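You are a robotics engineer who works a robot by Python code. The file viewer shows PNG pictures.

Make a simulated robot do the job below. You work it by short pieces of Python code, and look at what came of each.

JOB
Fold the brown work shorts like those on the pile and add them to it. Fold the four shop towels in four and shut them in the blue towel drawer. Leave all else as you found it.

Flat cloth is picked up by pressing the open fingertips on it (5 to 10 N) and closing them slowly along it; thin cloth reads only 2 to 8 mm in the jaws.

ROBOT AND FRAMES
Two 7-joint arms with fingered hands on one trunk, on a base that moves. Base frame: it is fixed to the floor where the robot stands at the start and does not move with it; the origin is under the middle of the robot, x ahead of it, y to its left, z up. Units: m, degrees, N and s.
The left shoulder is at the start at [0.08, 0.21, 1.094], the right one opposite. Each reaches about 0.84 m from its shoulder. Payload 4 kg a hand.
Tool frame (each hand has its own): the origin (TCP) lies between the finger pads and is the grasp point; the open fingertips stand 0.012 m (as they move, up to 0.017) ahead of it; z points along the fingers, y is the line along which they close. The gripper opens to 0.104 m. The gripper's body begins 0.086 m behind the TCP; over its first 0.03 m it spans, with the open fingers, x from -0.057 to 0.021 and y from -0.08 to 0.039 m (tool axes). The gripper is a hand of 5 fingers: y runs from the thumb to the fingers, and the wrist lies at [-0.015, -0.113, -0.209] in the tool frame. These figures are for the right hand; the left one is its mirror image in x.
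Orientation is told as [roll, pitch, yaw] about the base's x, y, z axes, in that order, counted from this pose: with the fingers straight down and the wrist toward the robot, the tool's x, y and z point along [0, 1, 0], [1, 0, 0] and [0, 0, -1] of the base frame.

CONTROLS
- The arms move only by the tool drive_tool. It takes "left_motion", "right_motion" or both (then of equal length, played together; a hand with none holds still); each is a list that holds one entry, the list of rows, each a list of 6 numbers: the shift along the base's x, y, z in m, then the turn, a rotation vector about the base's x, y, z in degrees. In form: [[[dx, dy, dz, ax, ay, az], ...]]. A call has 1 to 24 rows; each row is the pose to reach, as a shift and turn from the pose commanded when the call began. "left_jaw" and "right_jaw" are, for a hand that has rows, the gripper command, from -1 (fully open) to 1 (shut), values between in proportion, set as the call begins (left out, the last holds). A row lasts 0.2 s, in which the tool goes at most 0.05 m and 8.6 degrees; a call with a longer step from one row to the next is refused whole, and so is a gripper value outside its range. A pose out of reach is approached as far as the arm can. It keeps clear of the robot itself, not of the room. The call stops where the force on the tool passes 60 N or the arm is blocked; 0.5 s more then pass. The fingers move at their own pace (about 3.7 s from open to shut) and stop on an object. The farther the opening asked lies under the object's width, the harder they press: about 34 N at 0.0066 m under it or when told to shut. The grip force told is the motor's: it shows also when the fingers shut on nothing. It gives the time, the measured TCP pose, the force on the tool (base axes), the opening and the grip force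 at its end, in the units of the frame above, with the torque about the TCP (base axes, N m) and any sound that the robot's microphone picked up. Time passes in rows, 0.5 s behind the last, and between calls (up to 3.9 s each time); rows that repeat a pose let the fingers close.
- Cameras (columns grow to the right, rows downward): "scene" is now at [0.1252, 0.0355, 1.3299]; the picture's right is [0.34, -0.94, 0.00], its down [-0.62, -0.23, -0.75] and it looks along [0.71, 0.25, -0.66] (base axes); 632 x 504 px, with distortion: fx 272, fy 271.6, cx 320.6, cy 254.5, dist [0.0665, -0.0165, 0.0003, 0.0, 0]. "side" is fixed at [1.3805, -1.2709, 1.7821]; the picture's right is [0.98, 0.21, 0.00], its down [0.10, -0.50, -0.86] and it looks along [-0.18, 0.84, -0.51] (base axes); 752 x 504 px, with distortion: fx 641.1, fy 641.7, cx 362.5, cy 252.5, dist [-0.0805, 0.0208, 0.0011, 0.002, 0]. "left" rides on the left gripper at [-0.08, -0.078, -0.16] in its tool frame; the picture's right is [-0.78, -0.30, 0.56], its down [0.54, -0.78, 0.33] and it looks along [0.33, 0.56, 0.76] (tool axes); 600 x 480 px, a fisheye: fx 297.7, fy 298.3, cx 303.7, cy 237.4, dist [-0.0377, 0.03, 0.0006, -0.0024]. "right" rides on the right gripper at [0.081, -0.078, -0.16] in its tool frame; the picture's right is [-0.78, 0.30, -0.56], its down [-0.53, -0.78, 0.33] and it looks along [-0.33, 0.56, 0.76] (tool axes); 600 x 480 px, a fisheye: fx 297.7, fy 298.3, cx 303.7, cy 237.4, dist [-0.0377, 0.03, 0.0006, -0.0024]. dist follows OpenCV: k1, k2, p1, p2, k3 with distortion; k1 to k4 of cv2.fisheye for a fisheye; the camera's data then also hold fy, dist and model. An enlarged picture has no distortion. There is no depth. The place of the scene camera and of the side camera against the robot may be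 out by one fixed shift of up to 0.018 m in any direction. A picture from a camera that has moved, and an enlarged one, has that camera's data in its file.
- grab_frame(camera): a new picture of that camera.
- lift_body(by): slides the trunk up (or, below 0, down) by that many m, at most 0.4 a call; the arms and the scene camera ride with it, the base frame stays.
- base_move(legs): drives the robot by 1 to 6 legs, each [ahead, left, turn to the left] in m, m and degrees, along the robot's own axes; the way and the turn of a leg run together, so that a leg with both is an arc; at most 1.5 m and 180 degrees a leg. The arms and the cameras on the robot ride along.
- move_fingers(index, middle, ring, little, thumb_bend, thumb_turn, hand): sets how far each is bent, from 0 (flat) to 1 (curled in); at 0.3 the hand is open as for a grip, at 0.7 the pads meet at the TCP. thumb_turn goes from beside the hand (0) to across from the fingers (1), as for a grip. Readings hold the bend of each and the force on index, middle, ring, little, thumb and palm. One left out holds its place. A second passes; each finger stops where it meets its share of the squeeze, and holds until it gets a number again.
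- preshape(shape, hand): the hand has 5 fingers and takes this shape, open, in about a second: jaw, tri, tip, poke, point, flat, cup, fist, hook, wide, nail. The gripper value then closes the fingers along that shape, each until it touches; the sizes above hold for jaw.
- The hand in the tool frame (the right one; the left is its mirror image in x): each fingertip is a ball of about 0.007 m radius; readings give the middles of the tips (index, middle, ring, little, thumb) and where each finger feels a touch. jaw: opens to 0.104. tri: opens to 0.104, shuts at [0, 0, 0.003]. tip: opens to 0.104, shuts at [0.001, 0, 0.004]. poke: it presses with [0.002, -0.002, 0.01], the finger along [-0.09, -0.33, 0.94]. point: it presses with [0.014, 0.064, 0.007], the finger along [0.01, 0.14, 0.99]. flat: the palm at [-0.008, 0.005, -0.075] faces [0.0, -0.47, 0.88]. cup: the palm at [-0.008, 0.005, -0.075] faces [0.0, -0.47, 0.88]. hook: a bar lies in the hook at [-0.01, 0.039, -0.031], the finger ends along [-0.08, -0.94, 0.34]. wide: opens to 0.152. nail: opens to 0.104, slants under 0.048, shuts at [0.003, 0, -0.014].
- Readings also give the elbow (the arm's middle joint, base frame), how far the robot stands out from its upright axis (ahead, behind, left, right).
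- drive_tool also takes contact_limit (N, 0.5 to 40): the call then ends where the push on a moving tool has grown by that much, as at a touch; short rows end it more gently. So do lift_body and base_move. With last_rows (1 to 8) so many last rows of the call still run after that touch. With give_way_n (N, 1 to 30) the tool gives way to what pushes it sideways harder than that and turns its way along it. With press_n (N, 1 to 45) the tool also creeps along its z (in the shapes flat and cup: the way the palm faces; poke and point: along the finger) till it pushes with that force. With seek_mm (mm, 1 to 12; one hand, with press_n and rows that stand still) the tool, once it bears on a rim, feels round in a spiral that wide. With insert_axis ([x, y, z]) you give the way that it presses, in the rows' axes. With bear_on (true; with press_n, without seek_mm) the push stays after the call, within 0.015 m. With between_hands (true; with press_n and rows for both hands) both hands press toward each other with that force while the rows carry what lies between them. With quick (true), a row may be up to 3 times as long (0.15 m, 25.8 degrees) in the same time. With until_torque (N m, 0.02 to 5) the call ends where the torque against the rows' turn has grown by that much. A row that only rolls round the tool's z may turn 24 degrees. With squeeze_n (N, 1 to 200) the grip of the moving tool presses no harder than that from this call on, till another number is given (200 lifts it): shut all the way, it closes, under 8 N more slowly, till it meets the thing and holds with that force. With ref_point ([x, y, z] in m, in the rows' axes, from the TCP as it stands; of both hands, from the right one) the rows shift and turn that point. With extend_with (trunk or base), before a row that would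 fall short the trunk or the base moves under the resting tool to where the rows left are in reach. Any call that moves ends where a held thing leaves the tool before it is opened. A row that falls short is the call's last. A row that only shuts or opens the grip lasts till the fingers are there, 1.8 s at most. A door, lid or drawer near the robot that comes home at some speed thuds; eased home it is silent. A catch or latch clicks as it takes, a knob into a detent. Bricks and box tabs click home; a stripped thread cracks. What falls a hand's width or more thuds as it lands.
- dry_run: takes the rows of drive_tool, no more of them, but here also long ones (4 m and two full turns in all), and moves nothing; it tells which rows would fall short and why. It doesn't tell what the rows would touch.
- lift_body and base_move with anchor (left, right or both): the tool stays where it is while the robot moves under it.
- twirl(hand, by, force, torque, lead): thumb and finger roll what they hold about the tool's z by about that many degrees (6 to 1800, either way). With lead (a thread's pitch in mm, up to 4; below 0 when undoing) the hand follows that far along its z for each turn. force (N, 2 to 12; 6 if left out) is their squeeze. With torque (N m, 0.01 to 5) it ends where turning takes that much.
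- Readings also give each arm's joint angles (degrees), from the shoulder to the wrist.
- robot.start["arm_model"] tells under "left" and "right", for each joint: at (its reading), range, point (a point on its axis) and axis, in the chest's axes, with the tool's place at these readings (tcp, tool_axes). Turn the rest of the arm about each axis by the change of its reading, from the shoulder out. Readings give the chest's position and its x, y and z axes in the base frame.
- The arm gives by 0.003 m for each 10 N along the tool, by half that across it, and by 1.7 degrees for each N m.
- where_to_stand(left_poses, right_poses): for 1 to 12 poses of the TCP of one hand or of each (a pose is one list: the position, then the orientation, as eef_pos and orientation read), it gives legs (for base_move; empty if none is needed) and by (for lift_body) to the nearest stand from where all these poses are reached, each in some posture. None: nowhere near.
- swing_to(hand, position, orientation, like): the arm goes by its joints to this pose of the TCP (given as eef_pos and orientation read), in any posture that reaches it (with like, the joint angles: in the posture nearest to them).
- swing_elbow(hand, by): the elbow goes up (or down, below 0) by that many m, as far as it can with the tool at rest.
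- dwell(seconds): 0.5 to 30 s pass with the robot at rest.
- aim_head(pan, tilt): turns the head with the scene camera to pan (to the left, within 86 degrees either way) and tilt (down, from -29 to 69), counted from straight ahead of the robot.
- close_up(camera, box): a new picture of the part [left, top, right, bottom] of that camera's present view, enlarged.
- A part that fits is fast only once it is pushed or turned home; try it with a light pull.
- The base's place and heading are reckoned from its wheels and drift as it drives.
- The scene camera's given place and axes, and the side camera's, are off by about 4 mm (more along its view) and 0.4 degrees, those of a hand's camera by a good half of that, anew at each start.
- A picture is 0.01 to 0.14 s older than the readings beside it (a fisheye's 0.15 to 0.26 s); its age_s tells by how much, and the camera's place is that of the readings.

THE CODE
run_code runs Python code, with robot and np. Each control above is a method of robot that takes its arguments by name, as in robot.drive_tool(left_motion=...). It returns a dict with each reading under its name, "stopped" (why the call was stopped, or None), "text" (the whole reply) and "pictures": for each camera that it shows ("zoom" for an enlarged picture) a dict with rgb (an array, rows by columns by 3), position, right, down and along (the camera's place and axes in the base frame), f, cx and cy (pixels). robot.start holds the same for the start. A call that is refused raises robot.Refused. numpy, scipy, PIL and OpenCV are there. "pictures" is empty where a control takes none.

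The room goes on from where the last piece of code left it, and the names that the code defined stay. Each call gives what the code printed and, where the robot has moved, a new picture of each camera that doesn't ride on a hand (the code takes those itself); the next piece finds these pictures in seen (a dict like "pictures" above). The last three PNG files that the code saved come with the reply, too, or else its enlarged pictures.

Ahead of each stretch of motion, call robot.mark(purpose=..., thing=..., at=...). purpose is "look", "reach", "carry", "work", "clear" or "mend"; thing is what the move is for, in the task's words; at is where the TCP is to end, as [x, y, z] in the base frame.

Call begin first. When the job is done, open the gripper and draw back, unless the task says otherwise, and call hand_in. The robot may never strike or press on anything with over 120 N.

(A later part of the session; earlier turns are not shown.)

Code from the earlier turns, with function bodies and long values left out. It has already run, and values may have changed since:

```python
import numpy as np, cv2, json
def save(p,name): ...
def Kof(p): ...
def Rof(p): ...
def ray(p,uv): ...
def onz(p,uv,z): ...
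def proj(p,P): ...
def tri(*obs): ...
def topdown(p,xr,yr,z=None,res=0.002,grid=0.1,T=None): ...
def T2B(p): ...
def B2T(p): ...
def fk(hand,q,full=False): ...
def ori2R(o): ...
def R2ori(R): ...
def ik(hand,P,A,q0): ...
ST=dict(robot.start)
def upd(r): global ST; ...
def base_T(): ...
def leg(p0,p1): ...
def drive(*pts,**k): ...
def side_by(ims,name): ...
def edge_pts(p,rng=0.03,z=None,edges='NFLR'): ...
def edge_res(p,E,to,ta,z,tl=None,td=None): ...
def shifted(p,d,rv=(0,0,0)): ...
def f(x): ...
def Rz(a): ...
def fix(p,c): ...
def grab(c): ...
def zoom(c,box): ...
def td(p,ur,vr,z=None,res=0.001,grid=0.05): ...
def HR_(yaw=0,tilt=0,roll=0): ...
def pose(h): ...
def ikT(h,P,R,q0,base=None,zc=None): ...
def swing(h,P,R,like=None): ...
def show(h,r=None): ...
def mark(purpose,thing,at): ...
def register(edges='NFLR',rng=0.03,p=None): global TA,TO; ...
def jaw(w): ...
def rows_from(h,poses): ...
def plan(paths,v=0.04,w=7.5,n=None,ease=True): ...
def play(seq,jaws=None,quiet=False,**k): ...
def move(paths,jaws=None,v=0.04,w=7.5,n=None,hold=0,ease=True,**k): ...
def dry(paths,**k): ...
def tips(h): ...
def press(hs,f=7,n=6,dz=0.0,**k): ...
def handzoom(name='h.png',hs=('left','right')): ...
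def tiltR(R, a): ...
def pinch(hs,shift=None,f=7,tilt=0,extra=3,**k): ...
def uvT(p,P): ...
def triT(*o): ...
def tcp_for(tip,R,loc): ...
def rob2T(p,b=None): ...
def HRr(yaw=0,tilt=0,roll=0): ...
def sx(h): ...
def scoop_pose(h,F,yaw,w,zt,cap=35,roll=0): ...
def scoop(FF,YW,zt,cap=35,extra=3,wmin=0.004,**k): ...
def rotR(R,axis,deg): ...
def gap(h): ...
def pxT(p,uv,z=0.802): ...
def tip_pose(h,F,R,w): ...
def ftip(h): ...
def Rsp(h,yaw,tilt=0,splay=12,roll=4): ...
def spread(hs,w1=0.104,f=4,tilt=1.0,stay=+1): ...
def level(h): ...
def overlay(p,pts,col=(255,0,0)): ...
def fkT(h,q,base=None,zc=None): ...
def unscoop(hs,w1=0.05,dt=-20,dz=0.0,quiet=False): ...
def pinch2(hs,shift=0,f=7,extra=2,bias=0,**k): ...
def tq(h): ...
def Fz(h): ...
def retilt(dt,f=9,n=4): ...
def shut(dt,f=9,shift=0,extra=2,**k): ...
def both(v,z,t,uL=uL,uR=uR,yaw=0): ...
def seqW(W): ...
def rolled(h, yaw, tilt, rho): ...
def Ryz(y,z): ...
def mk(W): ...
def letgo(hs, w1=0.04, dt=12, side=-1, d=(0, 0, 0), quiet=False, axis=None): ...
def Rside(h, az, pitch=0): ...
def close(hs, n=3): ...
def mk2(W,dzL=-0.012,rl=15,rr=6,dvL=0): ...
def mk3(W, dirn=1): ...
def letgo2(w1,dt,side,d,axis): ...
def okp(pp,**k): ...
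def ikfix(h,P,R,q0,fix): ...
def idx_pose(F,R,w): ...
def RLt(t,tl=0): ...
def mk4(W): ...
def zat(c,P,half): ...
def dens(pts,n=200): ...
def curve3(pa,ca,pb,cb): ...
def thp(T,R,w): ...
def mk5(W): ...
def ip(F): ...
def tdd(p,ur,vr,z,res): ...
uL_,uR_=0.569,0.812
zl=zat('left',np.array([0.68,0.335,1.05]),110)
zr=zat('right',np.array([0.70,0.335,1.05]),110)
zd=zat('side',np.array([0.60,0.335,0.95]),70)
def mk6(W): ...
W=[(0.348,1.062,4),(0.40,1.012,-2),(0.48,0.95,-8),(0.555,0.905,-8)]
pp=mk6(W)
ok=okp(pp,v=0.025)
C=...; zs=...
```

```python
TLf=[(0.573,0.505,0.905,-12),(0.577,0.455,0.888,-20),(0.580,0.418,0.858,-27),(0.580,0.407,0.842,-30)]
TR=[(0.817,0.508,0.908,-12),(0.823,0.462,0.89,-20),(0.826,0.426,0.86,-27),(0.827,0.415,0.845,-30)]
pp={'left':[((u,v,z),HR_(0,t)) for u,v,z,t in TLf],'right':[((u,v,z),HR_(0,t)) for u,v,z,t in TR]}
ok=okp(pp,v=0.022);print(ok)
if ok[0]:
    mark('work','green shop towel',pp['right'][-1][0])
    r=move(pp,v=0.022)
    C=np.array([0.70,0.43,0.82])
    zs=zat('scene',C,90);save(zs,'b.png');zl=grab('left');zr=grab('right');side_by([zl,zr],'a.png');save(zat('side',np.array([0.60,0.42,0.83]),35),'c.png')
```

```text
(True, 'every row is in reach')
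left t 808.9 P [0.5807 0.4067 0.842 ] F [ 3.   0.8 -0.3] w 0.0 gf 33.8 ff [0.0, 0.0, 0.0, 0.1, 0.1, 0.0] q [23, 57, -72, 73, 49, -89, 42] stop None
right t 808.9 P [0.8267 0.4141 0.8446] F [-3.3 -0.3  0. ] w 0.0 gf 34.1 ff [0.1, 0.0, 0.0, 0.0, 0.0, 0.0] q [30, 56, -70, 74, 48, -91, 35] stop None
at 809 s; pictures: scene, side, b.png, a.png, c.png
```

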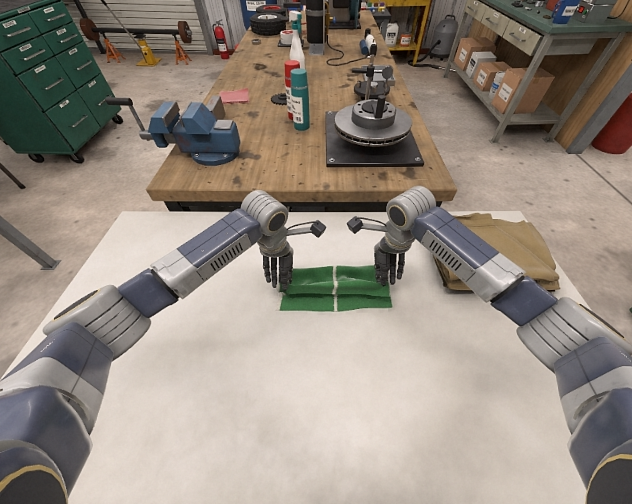

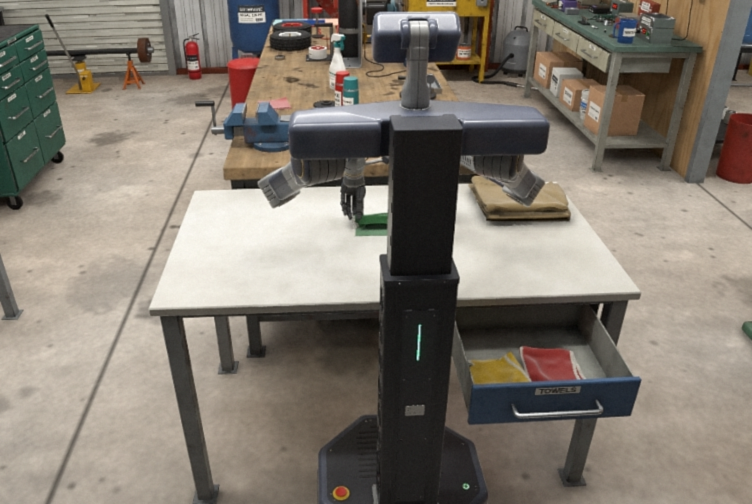

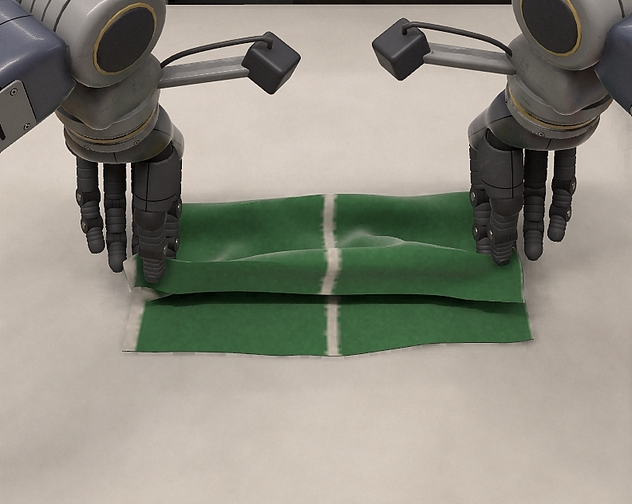

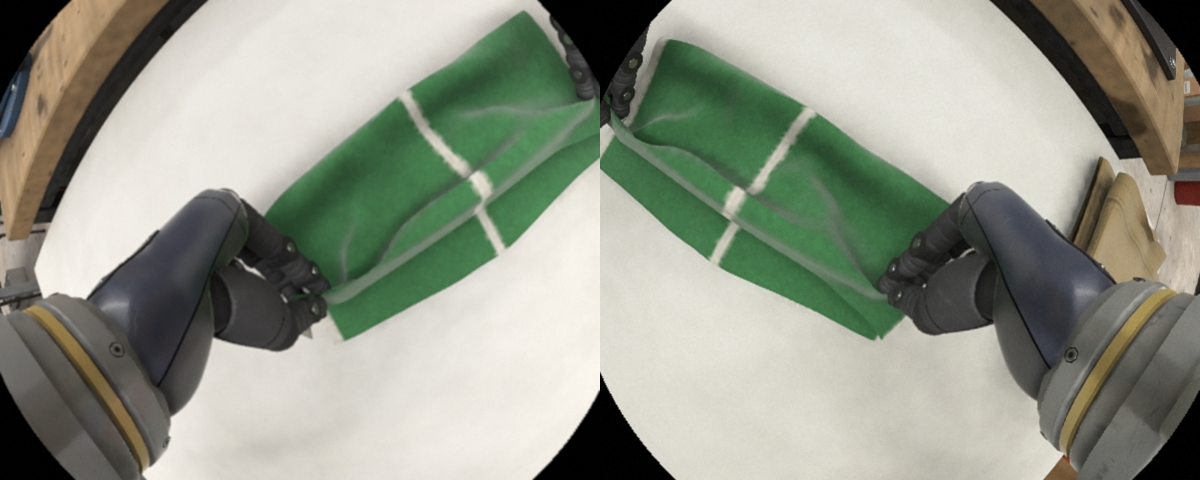

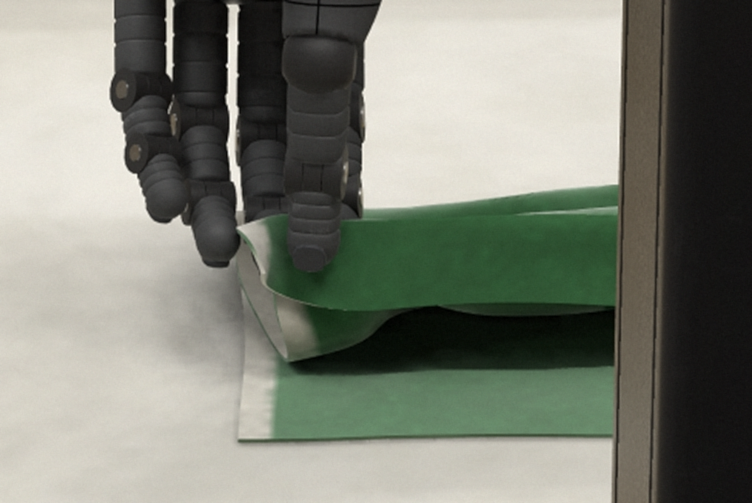

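```python
print('lip mid',triT((zs,(331,294)),(zl,(478,205)),(zr,(127,216))))
print('ridge mid',triT((zs,(334,249)),(zl,(478,174)),(zr,(139,189))))
print('lip R',triT((zs,(524,302)),(zr,(276,339))))
print('fold mid',triT((zs,(329,195)),(zl,(406,93)),(zr,(210,110))))
print('fold L',pxT(zr,(68,40),0.81),'fold R',pxT(zl,(524,12),0.81))
print('bottom',pxT(zs,(122,352),0.802),pxT(zs,(334,356),0.802),pxT(zs,(532,341),0.802))
```

```text
lip mid (array([0.7062, 0.3933, 0.8237]), array([0.0028, 0.0025, 0.0004]))
ridge mid (array([0.7091, 0.4129, 0.8525]), array([0.0017, 0.0029, 0.0016]))
lip R (array([0.8403, 0.3776, 0.837 ]), array([0.0044, 0.0044]))
fold mid (array([0.71  , 0.4825, 0.8238]), array([0.0016, 0.002 , 0.0014]))
fold L [0.5661 0.4711 0.81  ] fold R [0.8504 0.4899 0.81  ]
bottom [0.5574 0.3582 0.802 ] [0.7108 0.3553 0.802 ] [0.8554 0.3677 0.802 ]
at 809 s; pictures: none, as the robot has not moved
```

```python
for z in (0.808,0.816): print(z,[np.round(pxT(zs,uv,z)[:2],3).tolist() for uv in [(185,204),(250,199),(329,195),(400,195),(468,192)]])
a=zat('right',np.array([0.575,0.45,0.82]),50);b=zat('left',np.array([0.84,0.46,0.82]),50);side_by([a,b],'a.png')
c=zat('left',np.array([0.58,0.46,0.81]),70);d=zat('right',np.array([0.84,0.47,0.81]),70);side_by([c,d],'b.png')
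```

```text
0.808 [[0.595, 0.487], [0.647, 0.492], [0.711, 0.496], [0.768, 0.497], [0.824, 0.5]]
0.816 [[0.596, 0.481], [0.647, 0.486], [0.71, 0.49], [0.767, 0.49], [0.822, 0.494]]
at 809 s; pictures: a.png, b.png
```

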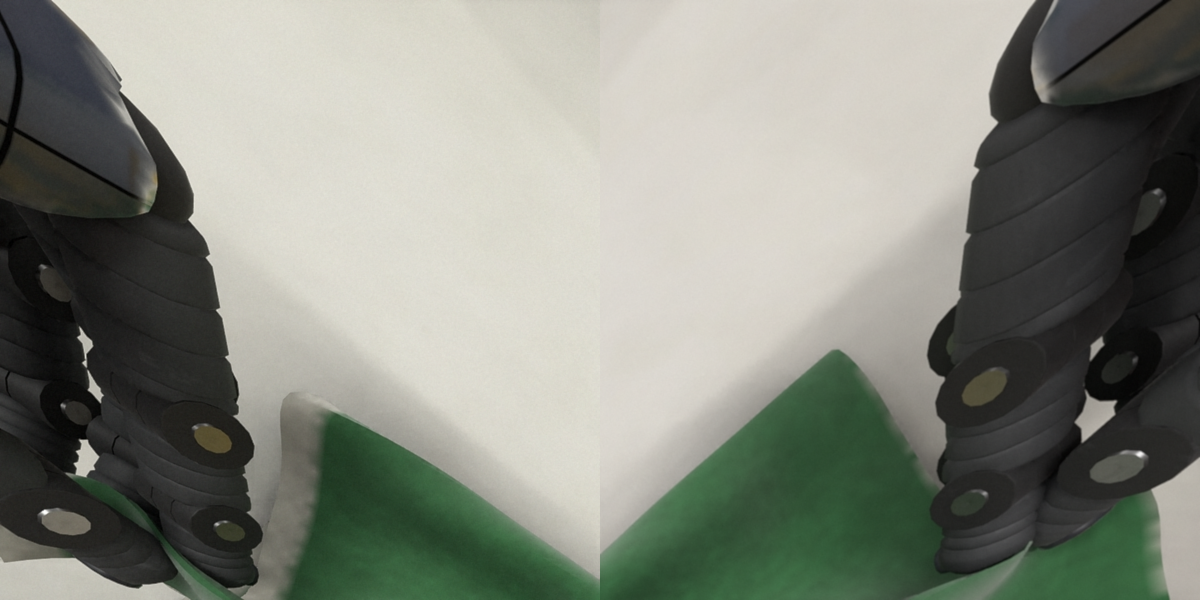

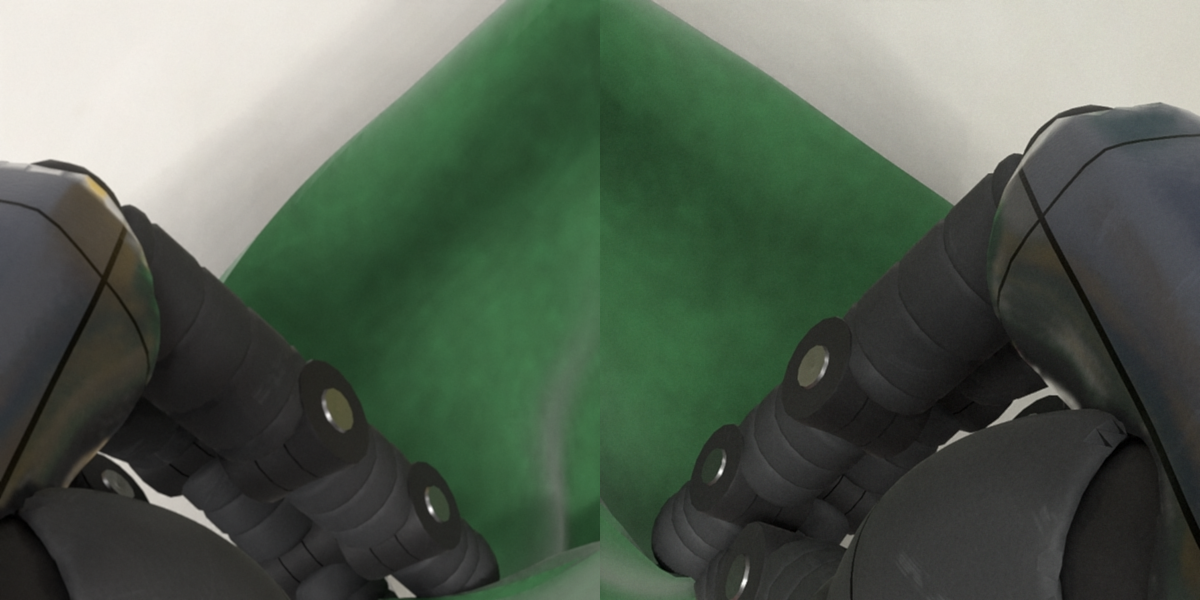

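```python
pp={'left':[((0.580,0.424,0.850),HR_(0,-28)),((0.580,0.430,0.836),HR_(0,-25)),((0.579,0.424,0.820),HR_(0,-20))],
    'right':[((0.827,0.428,0.852),HR_(0,-28)),((0.827,0.433,0.838),HR_(0,-25)),((0.826,0.430,0.820),HR_(0,-20))]}
mark('work','green shop towel',pp['right'][-1][0])
r=move(pp,v=0.012)
zs=zat('scene',C,90);save(zs,'b.png');zl=grab('left');zr=grab('right');side_by([zl,zr],'a.png');save(zat('side',np.array([0.60,0.42,0.83]),35),'c.png')
```

```text
left t 810.6 P [0.5796 0.4236 0.8198] F [1.7 0.7 0.3] w 0.0 gf 34.0 ff [0.0, 0.0, 0.1, 0.0, 0.1, 0.0] q [26, 54, -77, 77, 40, -80, 46] stop None
right t 810.6 P [0.8257 0.4298 0.8203] F [-4.3  0.4  1.9] w 0.0 gf 33.9 ff [0.0, 0.0, 0.0, 0.0, 0.0, 0.1] q [34, 51, -74, 78, 38, -81, 37] stop None
at 811 s; pictures: scene, side, b.png, a.png, c.png
```

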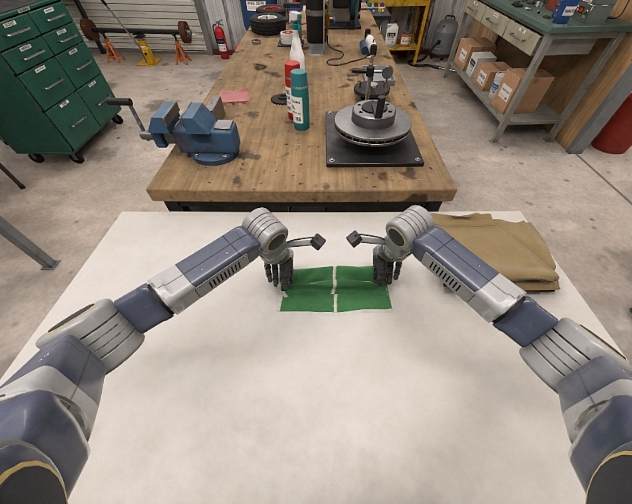

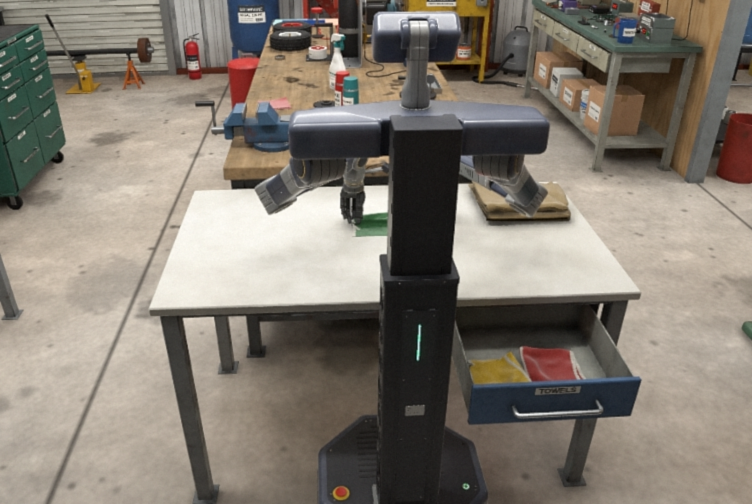

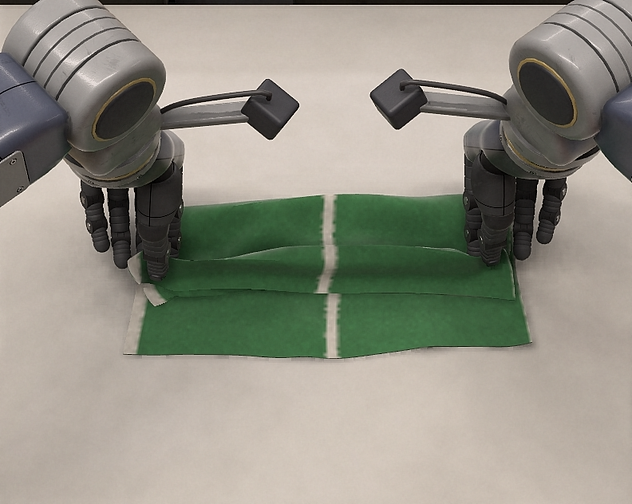

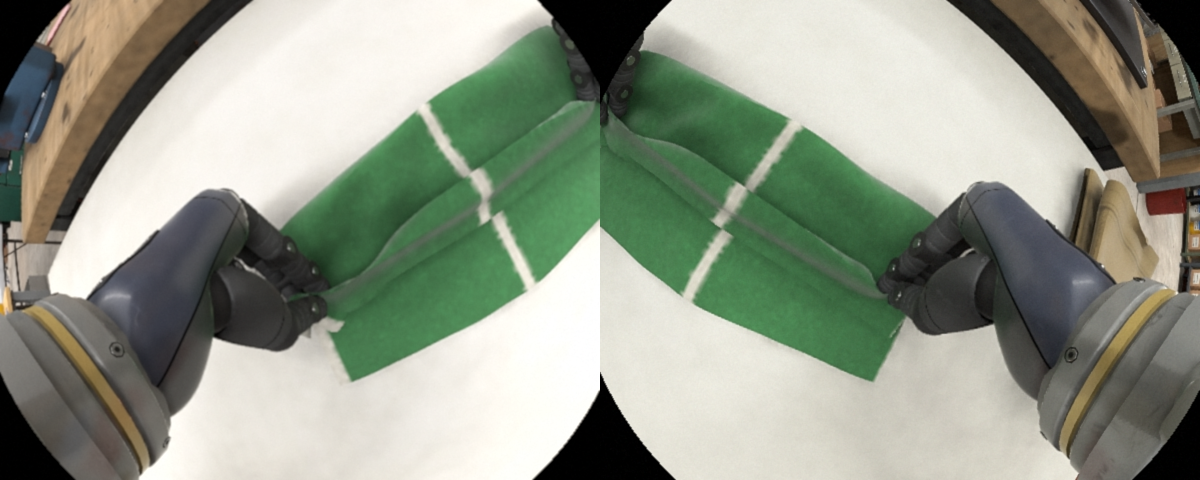

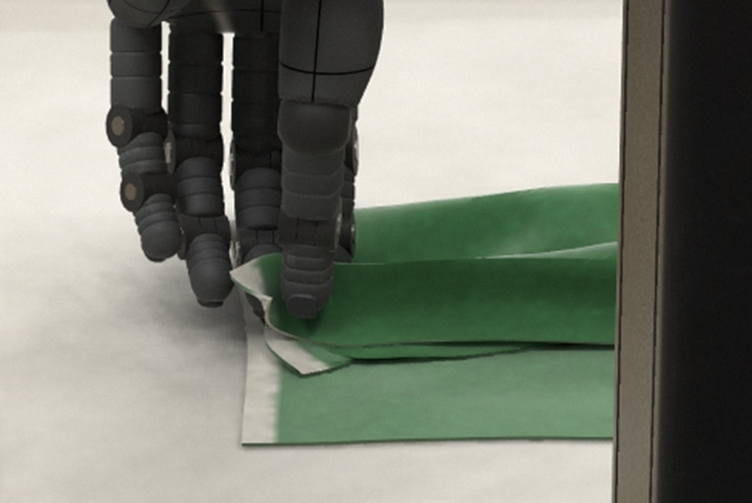

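```python
pp={'left':[((0.579,0.417,0.832),HR_(0,-24)),((0.578,0.398,0.830),HR_(0,-24)),((0.578,0.398,0.819),HR_(0,-18))],
    'right':[((0.826,0.422,0.832),HR_(0,-24)),((0.825,0.404,0.830),HR_(0,-24)),((0.825,0.404,0.819),HR_(0,-18))]}
mark('work','green shop towel',pp['right'][-1][0])
r=move(pp,v=0.012)
zs=zat('scene',C,90);save(zs,'c.png')
mark('clear','green shop towel',pose('right')[0]+[0,-0.02,0.005])
r=letgo(['left','right'],0.04,14,+1,d=(0,0,0.002),axis=(1,0,0))
zs=zat('scene',C,90);save(zs,'b.png');zl=grab('left');zr=grab('right');side_by([zl,zr],'a.png');print(tips('left')[[0,4]],tips('right')[[0,4]])
```

```text
left t 812.3 P [0.5776 0.3978 0.8193] F [ 4.5 -0.   0.3] w 0.0 gf 34.7 ff [0.1, 0.1, 0.1, 0.0, 0.0, 0.1] q [31, 50, -79, 85, 35, -82, 48] stop None
right t 812.3 P [0.8245 0.4036 0.8191] F [-4.1  0.4 -0.1] w 0.0 gf 34.2 ff [0.1, 0.0, 0.1, 0.0, 0.0, 0.1] q [40, 48, -78, 86, 34, -82, 40] stop None
left t 814.3 P [0.577  0.3779 0.8209] F [-0.5  1.2  0.6] w 0.0406 gf 0.1 ff [0.0, 0.0, 0.0, 0.0, 0.0, 0.1] q [43, 43, -92, 100, 16, -77, 57] stop None
right t 814.3 P [0.8265 0.3839 0.8207] F [-1.6 -0.7  0. ] w 0.0406 gf 0.1 ff [0.0, 0.0, 0.1, 0.0, 0.0, 0.0] q [54, 39, -90, 101, 16, -74, 44] stop None
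[[0.5833 0.4044 0.8148]
 [0.5773 0.3497 0.8193]] [[0.8206 0.4108 0.8159]
 [0.8266 0.3553 0.8189]]
at 814 s; pictures: scene, side, c.png, b.png, a.png
```

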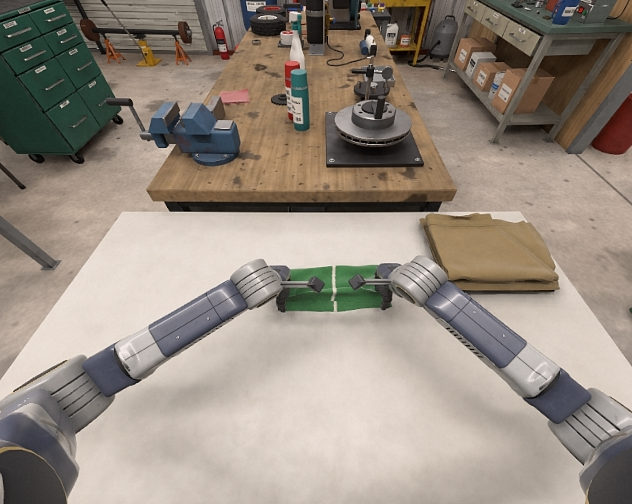

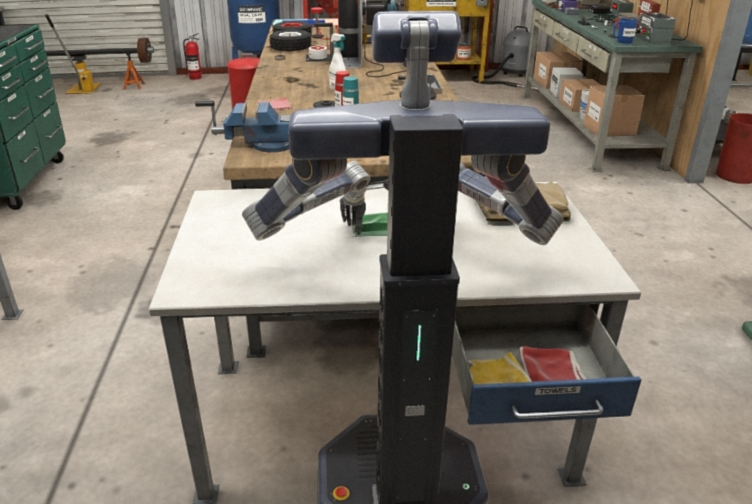

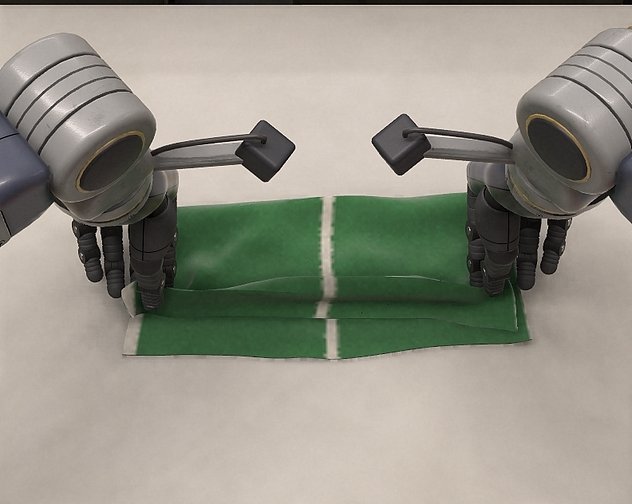

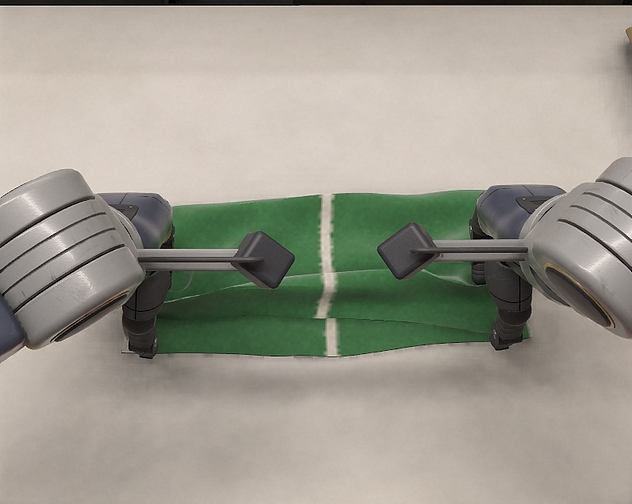

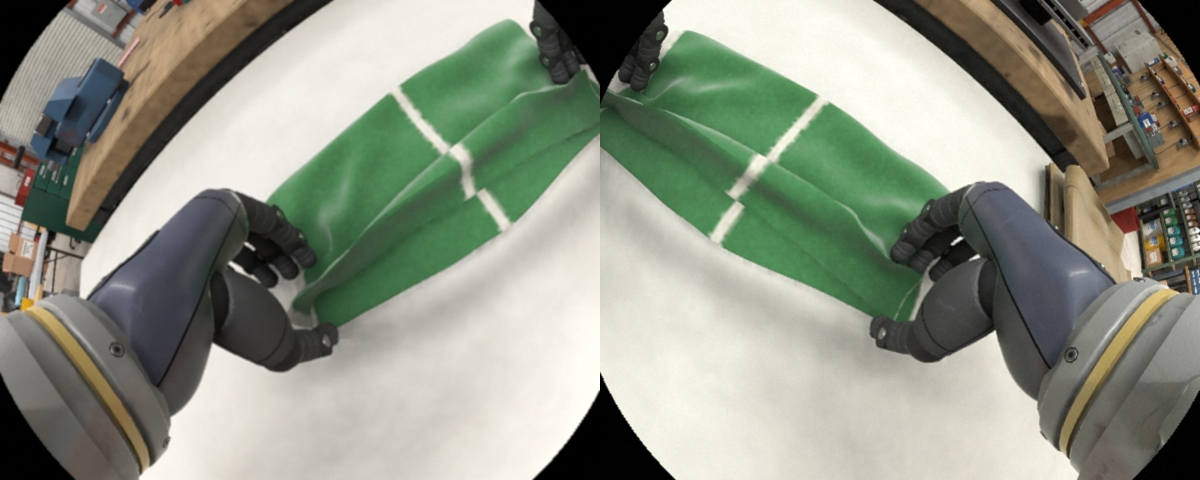

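```python
a=zat('left',np.array([0.60,0.385,0.81]),85);b=zat('right',np.array([0.81,0.39,0.81]),85);side_by([a,b],'a.png')
c=zat('right',np.array([0.60,0.385,0.81]),60);d=zat('left',np.array([0.81,0.39,0.81]),60);side_by([c,d],'b.png')
save(zat('side',np.array([0.60,0.40,0.82]),30),'c.png')
```

```text
at 814 s; pictures: a.png, b.png, c.png
```

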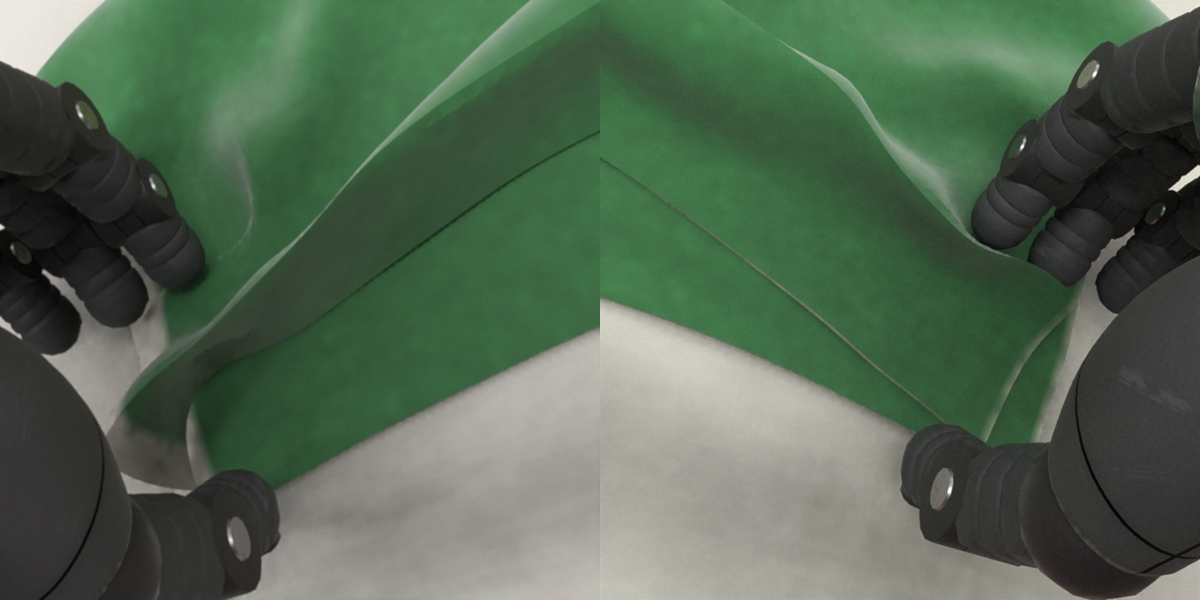

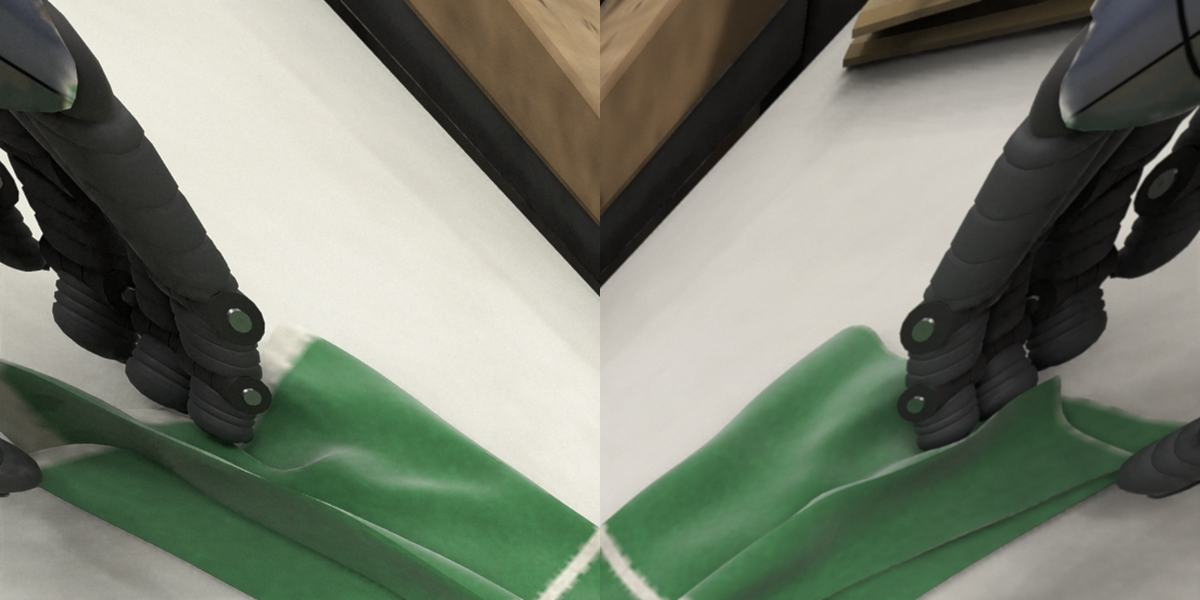

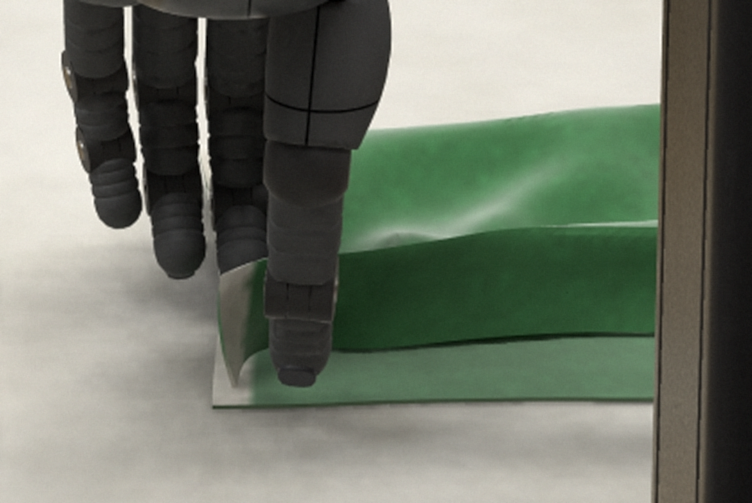

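```python
sd=zat('side',np.array([0.60,0.40,0.82]),30)
print('left crest',triT((a,(113,420)),(sd,(222,272))))
print('left corner',triT((a,(192,488)),(sd,(236,388))))
print('left arch',triT((a,(203,378)),(sd,(265,350)),(c,(105,445))))
print('lower corner',pxT(sd,(212,406),0.802))
zl=grab('left');zr=grab('right')
print('mid foot',triT((zl,(468,197)),(zr,(132,196))),'mid crest',triT((zl,(457,148)),(zr,(158,158))),'mid lower',pxT(zl,(505,229),0.802),pxT(zr,(115,240),0.802))
print('right crest',triT((b,(476,288)),(d,(458,378))),'right corner',triT((b,(385,455)),(d,(545,460))))
for uv in [(360,290),(480,205),(598,132)]: print('foot',np.round(pxT(a,uv,0.804),3))
for uv in [(0,158),(150,265),(270,360),(340,420)]: print('foot',np.round(pxT(b,uv,0.804),3))
for uv in [(280,488),(440,405),(598,328)]: print('lower',np.round(pxT(a,uv,0.802),3))
for uv in [(0,298),(150,358),(310,432)]: print('lower',np.round(pxT(b,uv,0.802),3))
print('fold',triT((zl,(396,92)),(zr,(224,98))),pxT(c,(285,325),0.81),pxT(d,(262,325),0.815))
```

```text
left crest (array([0.5598, 0.3739, 0.8288]), array([0.003, 0.003]))
left corner (array([0.5608, 0.36  , 0.8049]), array([0.0008, 0.0008]))
left arch (array([0.5707, 0.3796, 0.8031]), array([0.0017, 0.0029, 0.0021]))
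lower corner [0.554  0.3573 0.802 ]
mid foot (array([0.6998, 0.3878, 0.7895]), array([0.0012, 0.0012])) mid crest (array([0.7062, 0.4035, 0.8264]), array([0.0009, 0.0009])) mid lower [0.705  0.3502 0.802 ] [0.7101 0.3547 0.802 ]
right crest (array([0.8389, 0.4014, 0.8198]), array([0.0034, 0.0034])) right corner (array([0.8451, 0.3676, 0.7968]), array([0.0028, 0.0028]))
foot [0.613 0.379 0.804]
foot [0.642 0.381 0.804]
foot [0.666 0.382 0.804]
foot [0.745 0.382 0.804]
foot [0.779 0.378 0.804]
foot [0.809 0.374 0.804]
foot [0.829 0.37  0.804]
lower [0.579 0.352 0.802]
lower [0.616 0.352 0.802]
lower [0.647 0.351 0.802]
lower [0.759 0.36  0.802]
lower [0.788 0.363 0.802]
lower [0.825 0.366 0.802]
fold (array([0.7081, 0.4899, 0.8105]), array([0.0023, 0.0023])) [0.5562 0.466  0.81  ] [0.8448 0.4804 0.815 ]
at 814 s; pictures: 1338_zoom.png
```

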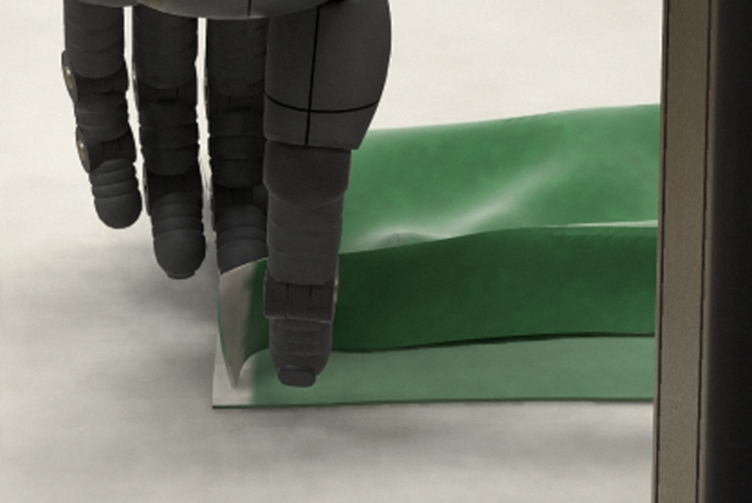

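```python
RL=HR_(0,0.8);RR=HR_(0,0.3)
GL=np.array([0.570,0.391,0.8165]);GR=np.array([0.829,0.401,0.8165])
pp={'left':[(GL+[0.003,-0.006,0.007],RL),(GL,RL)],'right':[(GR+[-0.001,-0.006,0.007],RR),(GR,RR)]}
mark('mend','green shop towel',GL)
r=move(pp,v=0.01)
r=press(['left','right'],5,n=4,dz=-0.003);print(tips('left')[[0,1,4]],tips('right')[[0,1,4]])
a=zat('left',np.array([0.59,0.39,0.81]),85);b=zat('right',np.array([0.82,0.40,0.81]),85);side_by([a,b],'a.png')
```

```text
left t 815.5 P [0.5699 0.3906 0.8161] F [-0.4  1.1 -0.2] w 0.0406 gf 0.0 ff [0.0, 0.0, 0.1, 0.0, 0.1, 0.0] q [46, 42, -94, 99, 10, -72, 57] stop None
right t 815.5 P [0.8283 0.4009 0.8164] F [-0.8 -1.9  0.3] w 0.0406 gf 0.2 ff [0.1, 0.0, 0.0, 0.0, 0.0, 0.1] q [56, 37, -91, 99, 13, -68, 44] stop None
left t 816.7 P [0.57   0.3908 0.8132] F [-1.2 -0.4  5.4] w 0.0398 gf 0.0 ff [0.0, 0.0, 0.0, 0.0, 0.0, 0.1] q [46, 41, -95, 99, 10, -71, 57] stop None
right t 816.7 P [0.828  0.4009 0.8132] F [-0.2 -1.8  8.1] w 0.0411 gf 0.0 ff [0.0, 0.1, 0.0, 0.0, 0.1, 0.1] q [56, 37, -91, 99, 12, -68, 44] stop None
[[0.5764 0.4177 0.8095]
 [0.5596 0.4179 0.8098]
 [0.5703 0.3628 0.8091]] [[0.8221 0.428  0.8106]
 [0.8396 0.4285 0.8091]
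 [0.8281 0.3724 0.8093]]
at 817 s; pictures: scene, side, a.png
```

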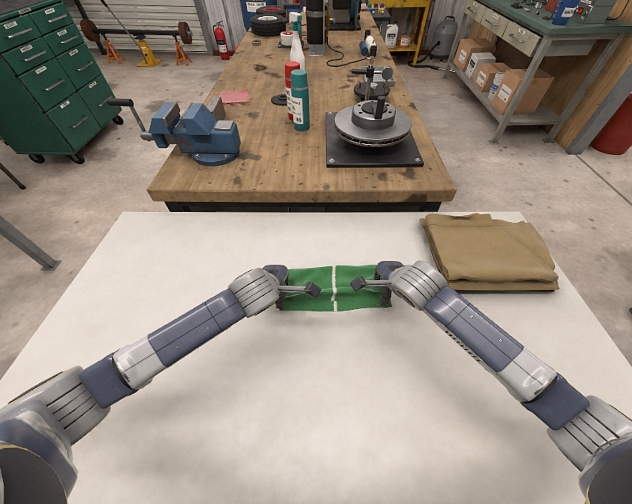

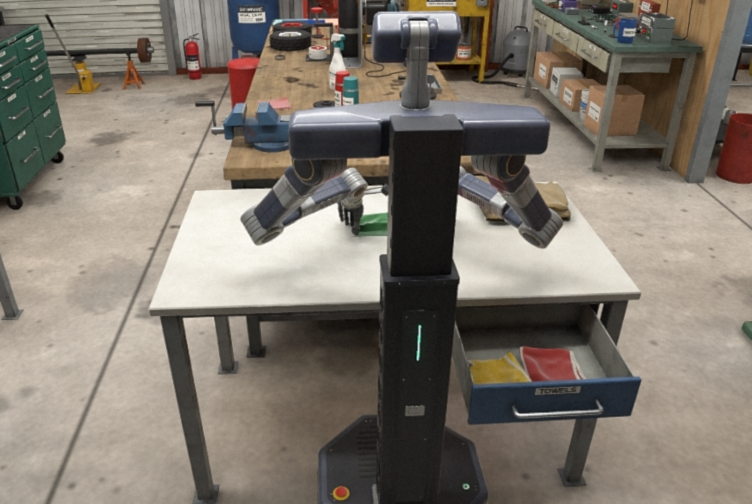

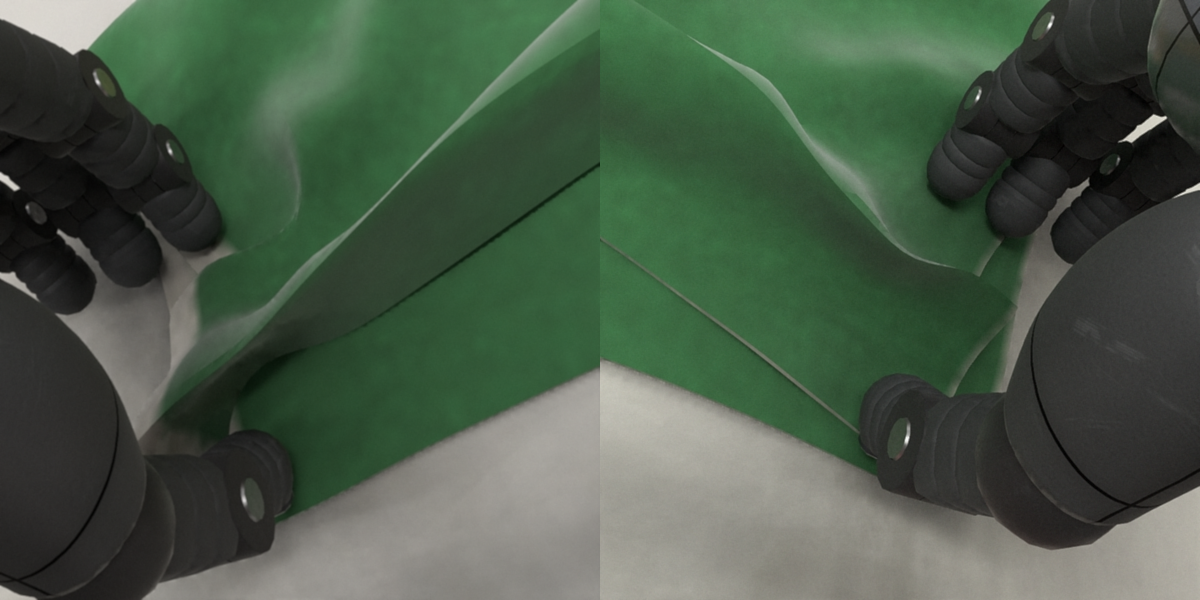

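```python
W1={'left':0.076,'right':0.066};seq={};n=7
for h in W1:
    P,R=pose(h);w0=ST[h+'_gripper_width']
    seq[h]=[(P+np.array([0,1,0])*(min(w0+0.0056*(i+1),W1[h])-w0)/2,R) for i in range(n+1)]
mark('mend','green shop towel',seq['left'][-1][0])
r=play(seq,W1,press_n=5);print(tips('left')[[0,1,4]],tips('right')[[0,1,4]])
zs=zat('scene',C,90);save(zs,'b.png');zl=grab('left');zr=grab('right');side_by([zl,zr],'a.png');save(zat('side',np.array([0.60,0.42,0.82]),35),'c.png')
```

```text
left t 819.0 P [0.5698 0.4092 0.8121] F [-0.4  0.8  5.9] w 0.0276 gf 1.1 ff [0.0, 0.0, 0.0, 0.0, 0.8, 0.0] q [43, 42, -92, 95, 11, -69, 56] stop None
right t 819.0 P [0.8282 0.4143 0.8124] F [-1.  -0.3  7.5] w 0.0252 gf 1.6 ff [0.0, 0.0, 0.0, 0.0, 0.0, 0.1] q [53, 38, -89, 96, 13, -67, 44] stop None
[[0.5762 0.4314 0.8101]
 [0.5586 0.4245 0.8085]
 [0.5698 0.3893 0.8091]] [[0.8222 0.4294 0.8095]
 [0.8388 0.436  0.8093]
 [0.829  0.3992 0.8108]]
at 819 s; pictures: scene, side, b.png, a.png, c.png
```

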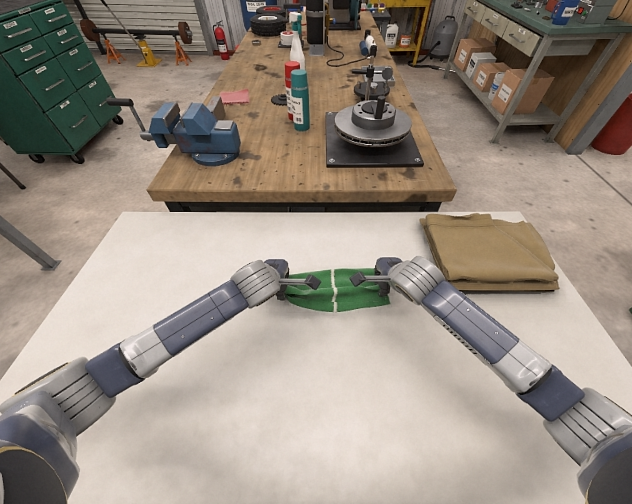

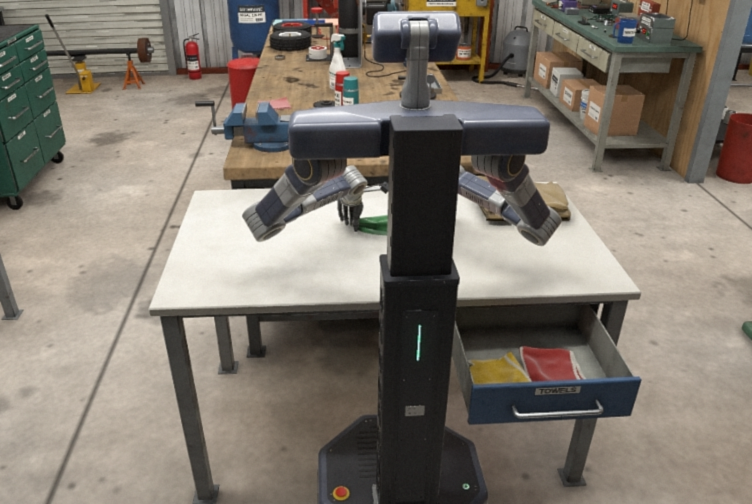

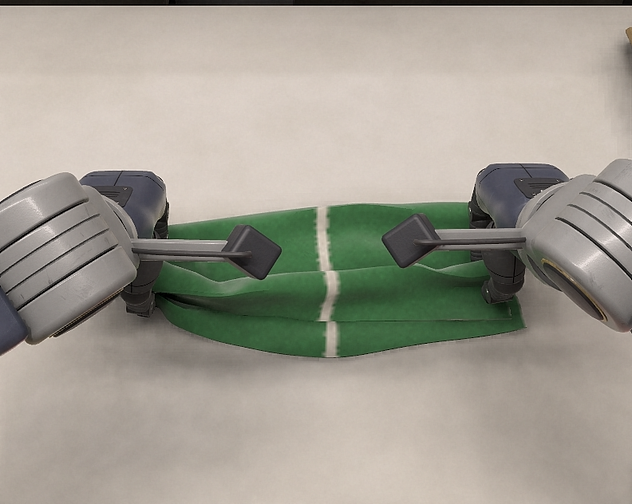

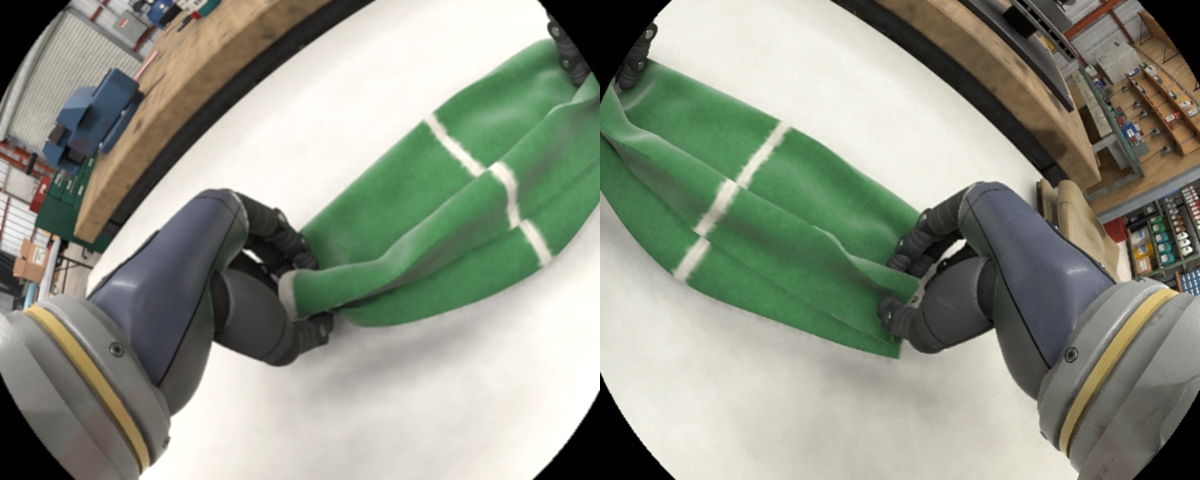

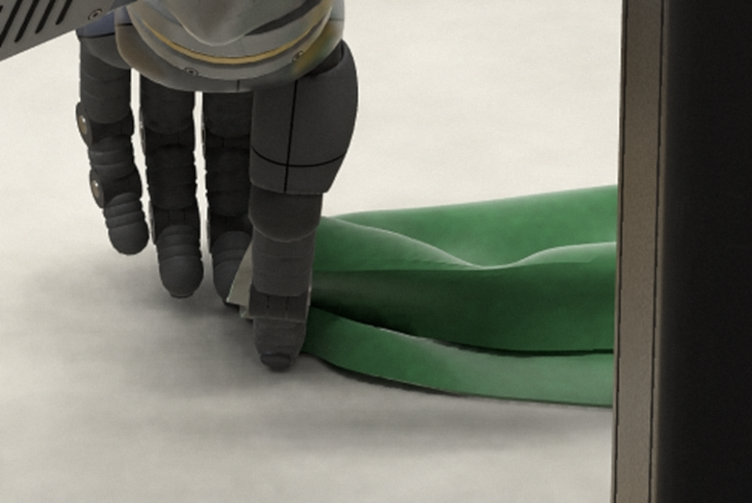

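```python
seq={}
for h in ('left','right'):
    P,R=pose(h)
    seq[h]=[(P+np.array([0,-dv,dz]),R) for dv,dz in [(0.002,0.002),(0.005,0.003),(0.008,0.0035),(0.010,0.004),(0.010,0.005),(0.010,0.012),(0.008,0.03),(0.004,0.05),(0.002,0.058)]]
mark('mend','green shop towel',seq['left'][-1][0])
r=play(seq)
zs=zat('scene',C,90);save(zs,'b.png');zl=grab('left');zr=grab('right');side_by([zl,zr],'a.png');save(zat('side',np.array([0.60,0.42,0.82]),35),'c.png')
```

```text
left t 821.8 P [0.5696 0.4066 0.8681] F [-1.2  0.6  0. ] w 0.0764 gf 0.1 ff [0.0, 0.1, 0.1, 0.1, 0.0, 0.1] q [41, 47, -86, 102, 17, -78, 55] stop None
right t 821.8 P [0.8288 0.4116 0.8668] F [-0.9  0.3 -1.1] w 0.0647 gf 0.1 ff [0.1, 0.1, 0.0, 0.0, 0.0, 0.0] q [50, 42, -83, 103, 18, -76, 43] stop None
at 822 s; pictures: scene, side, b.png, a.png, c.png
```

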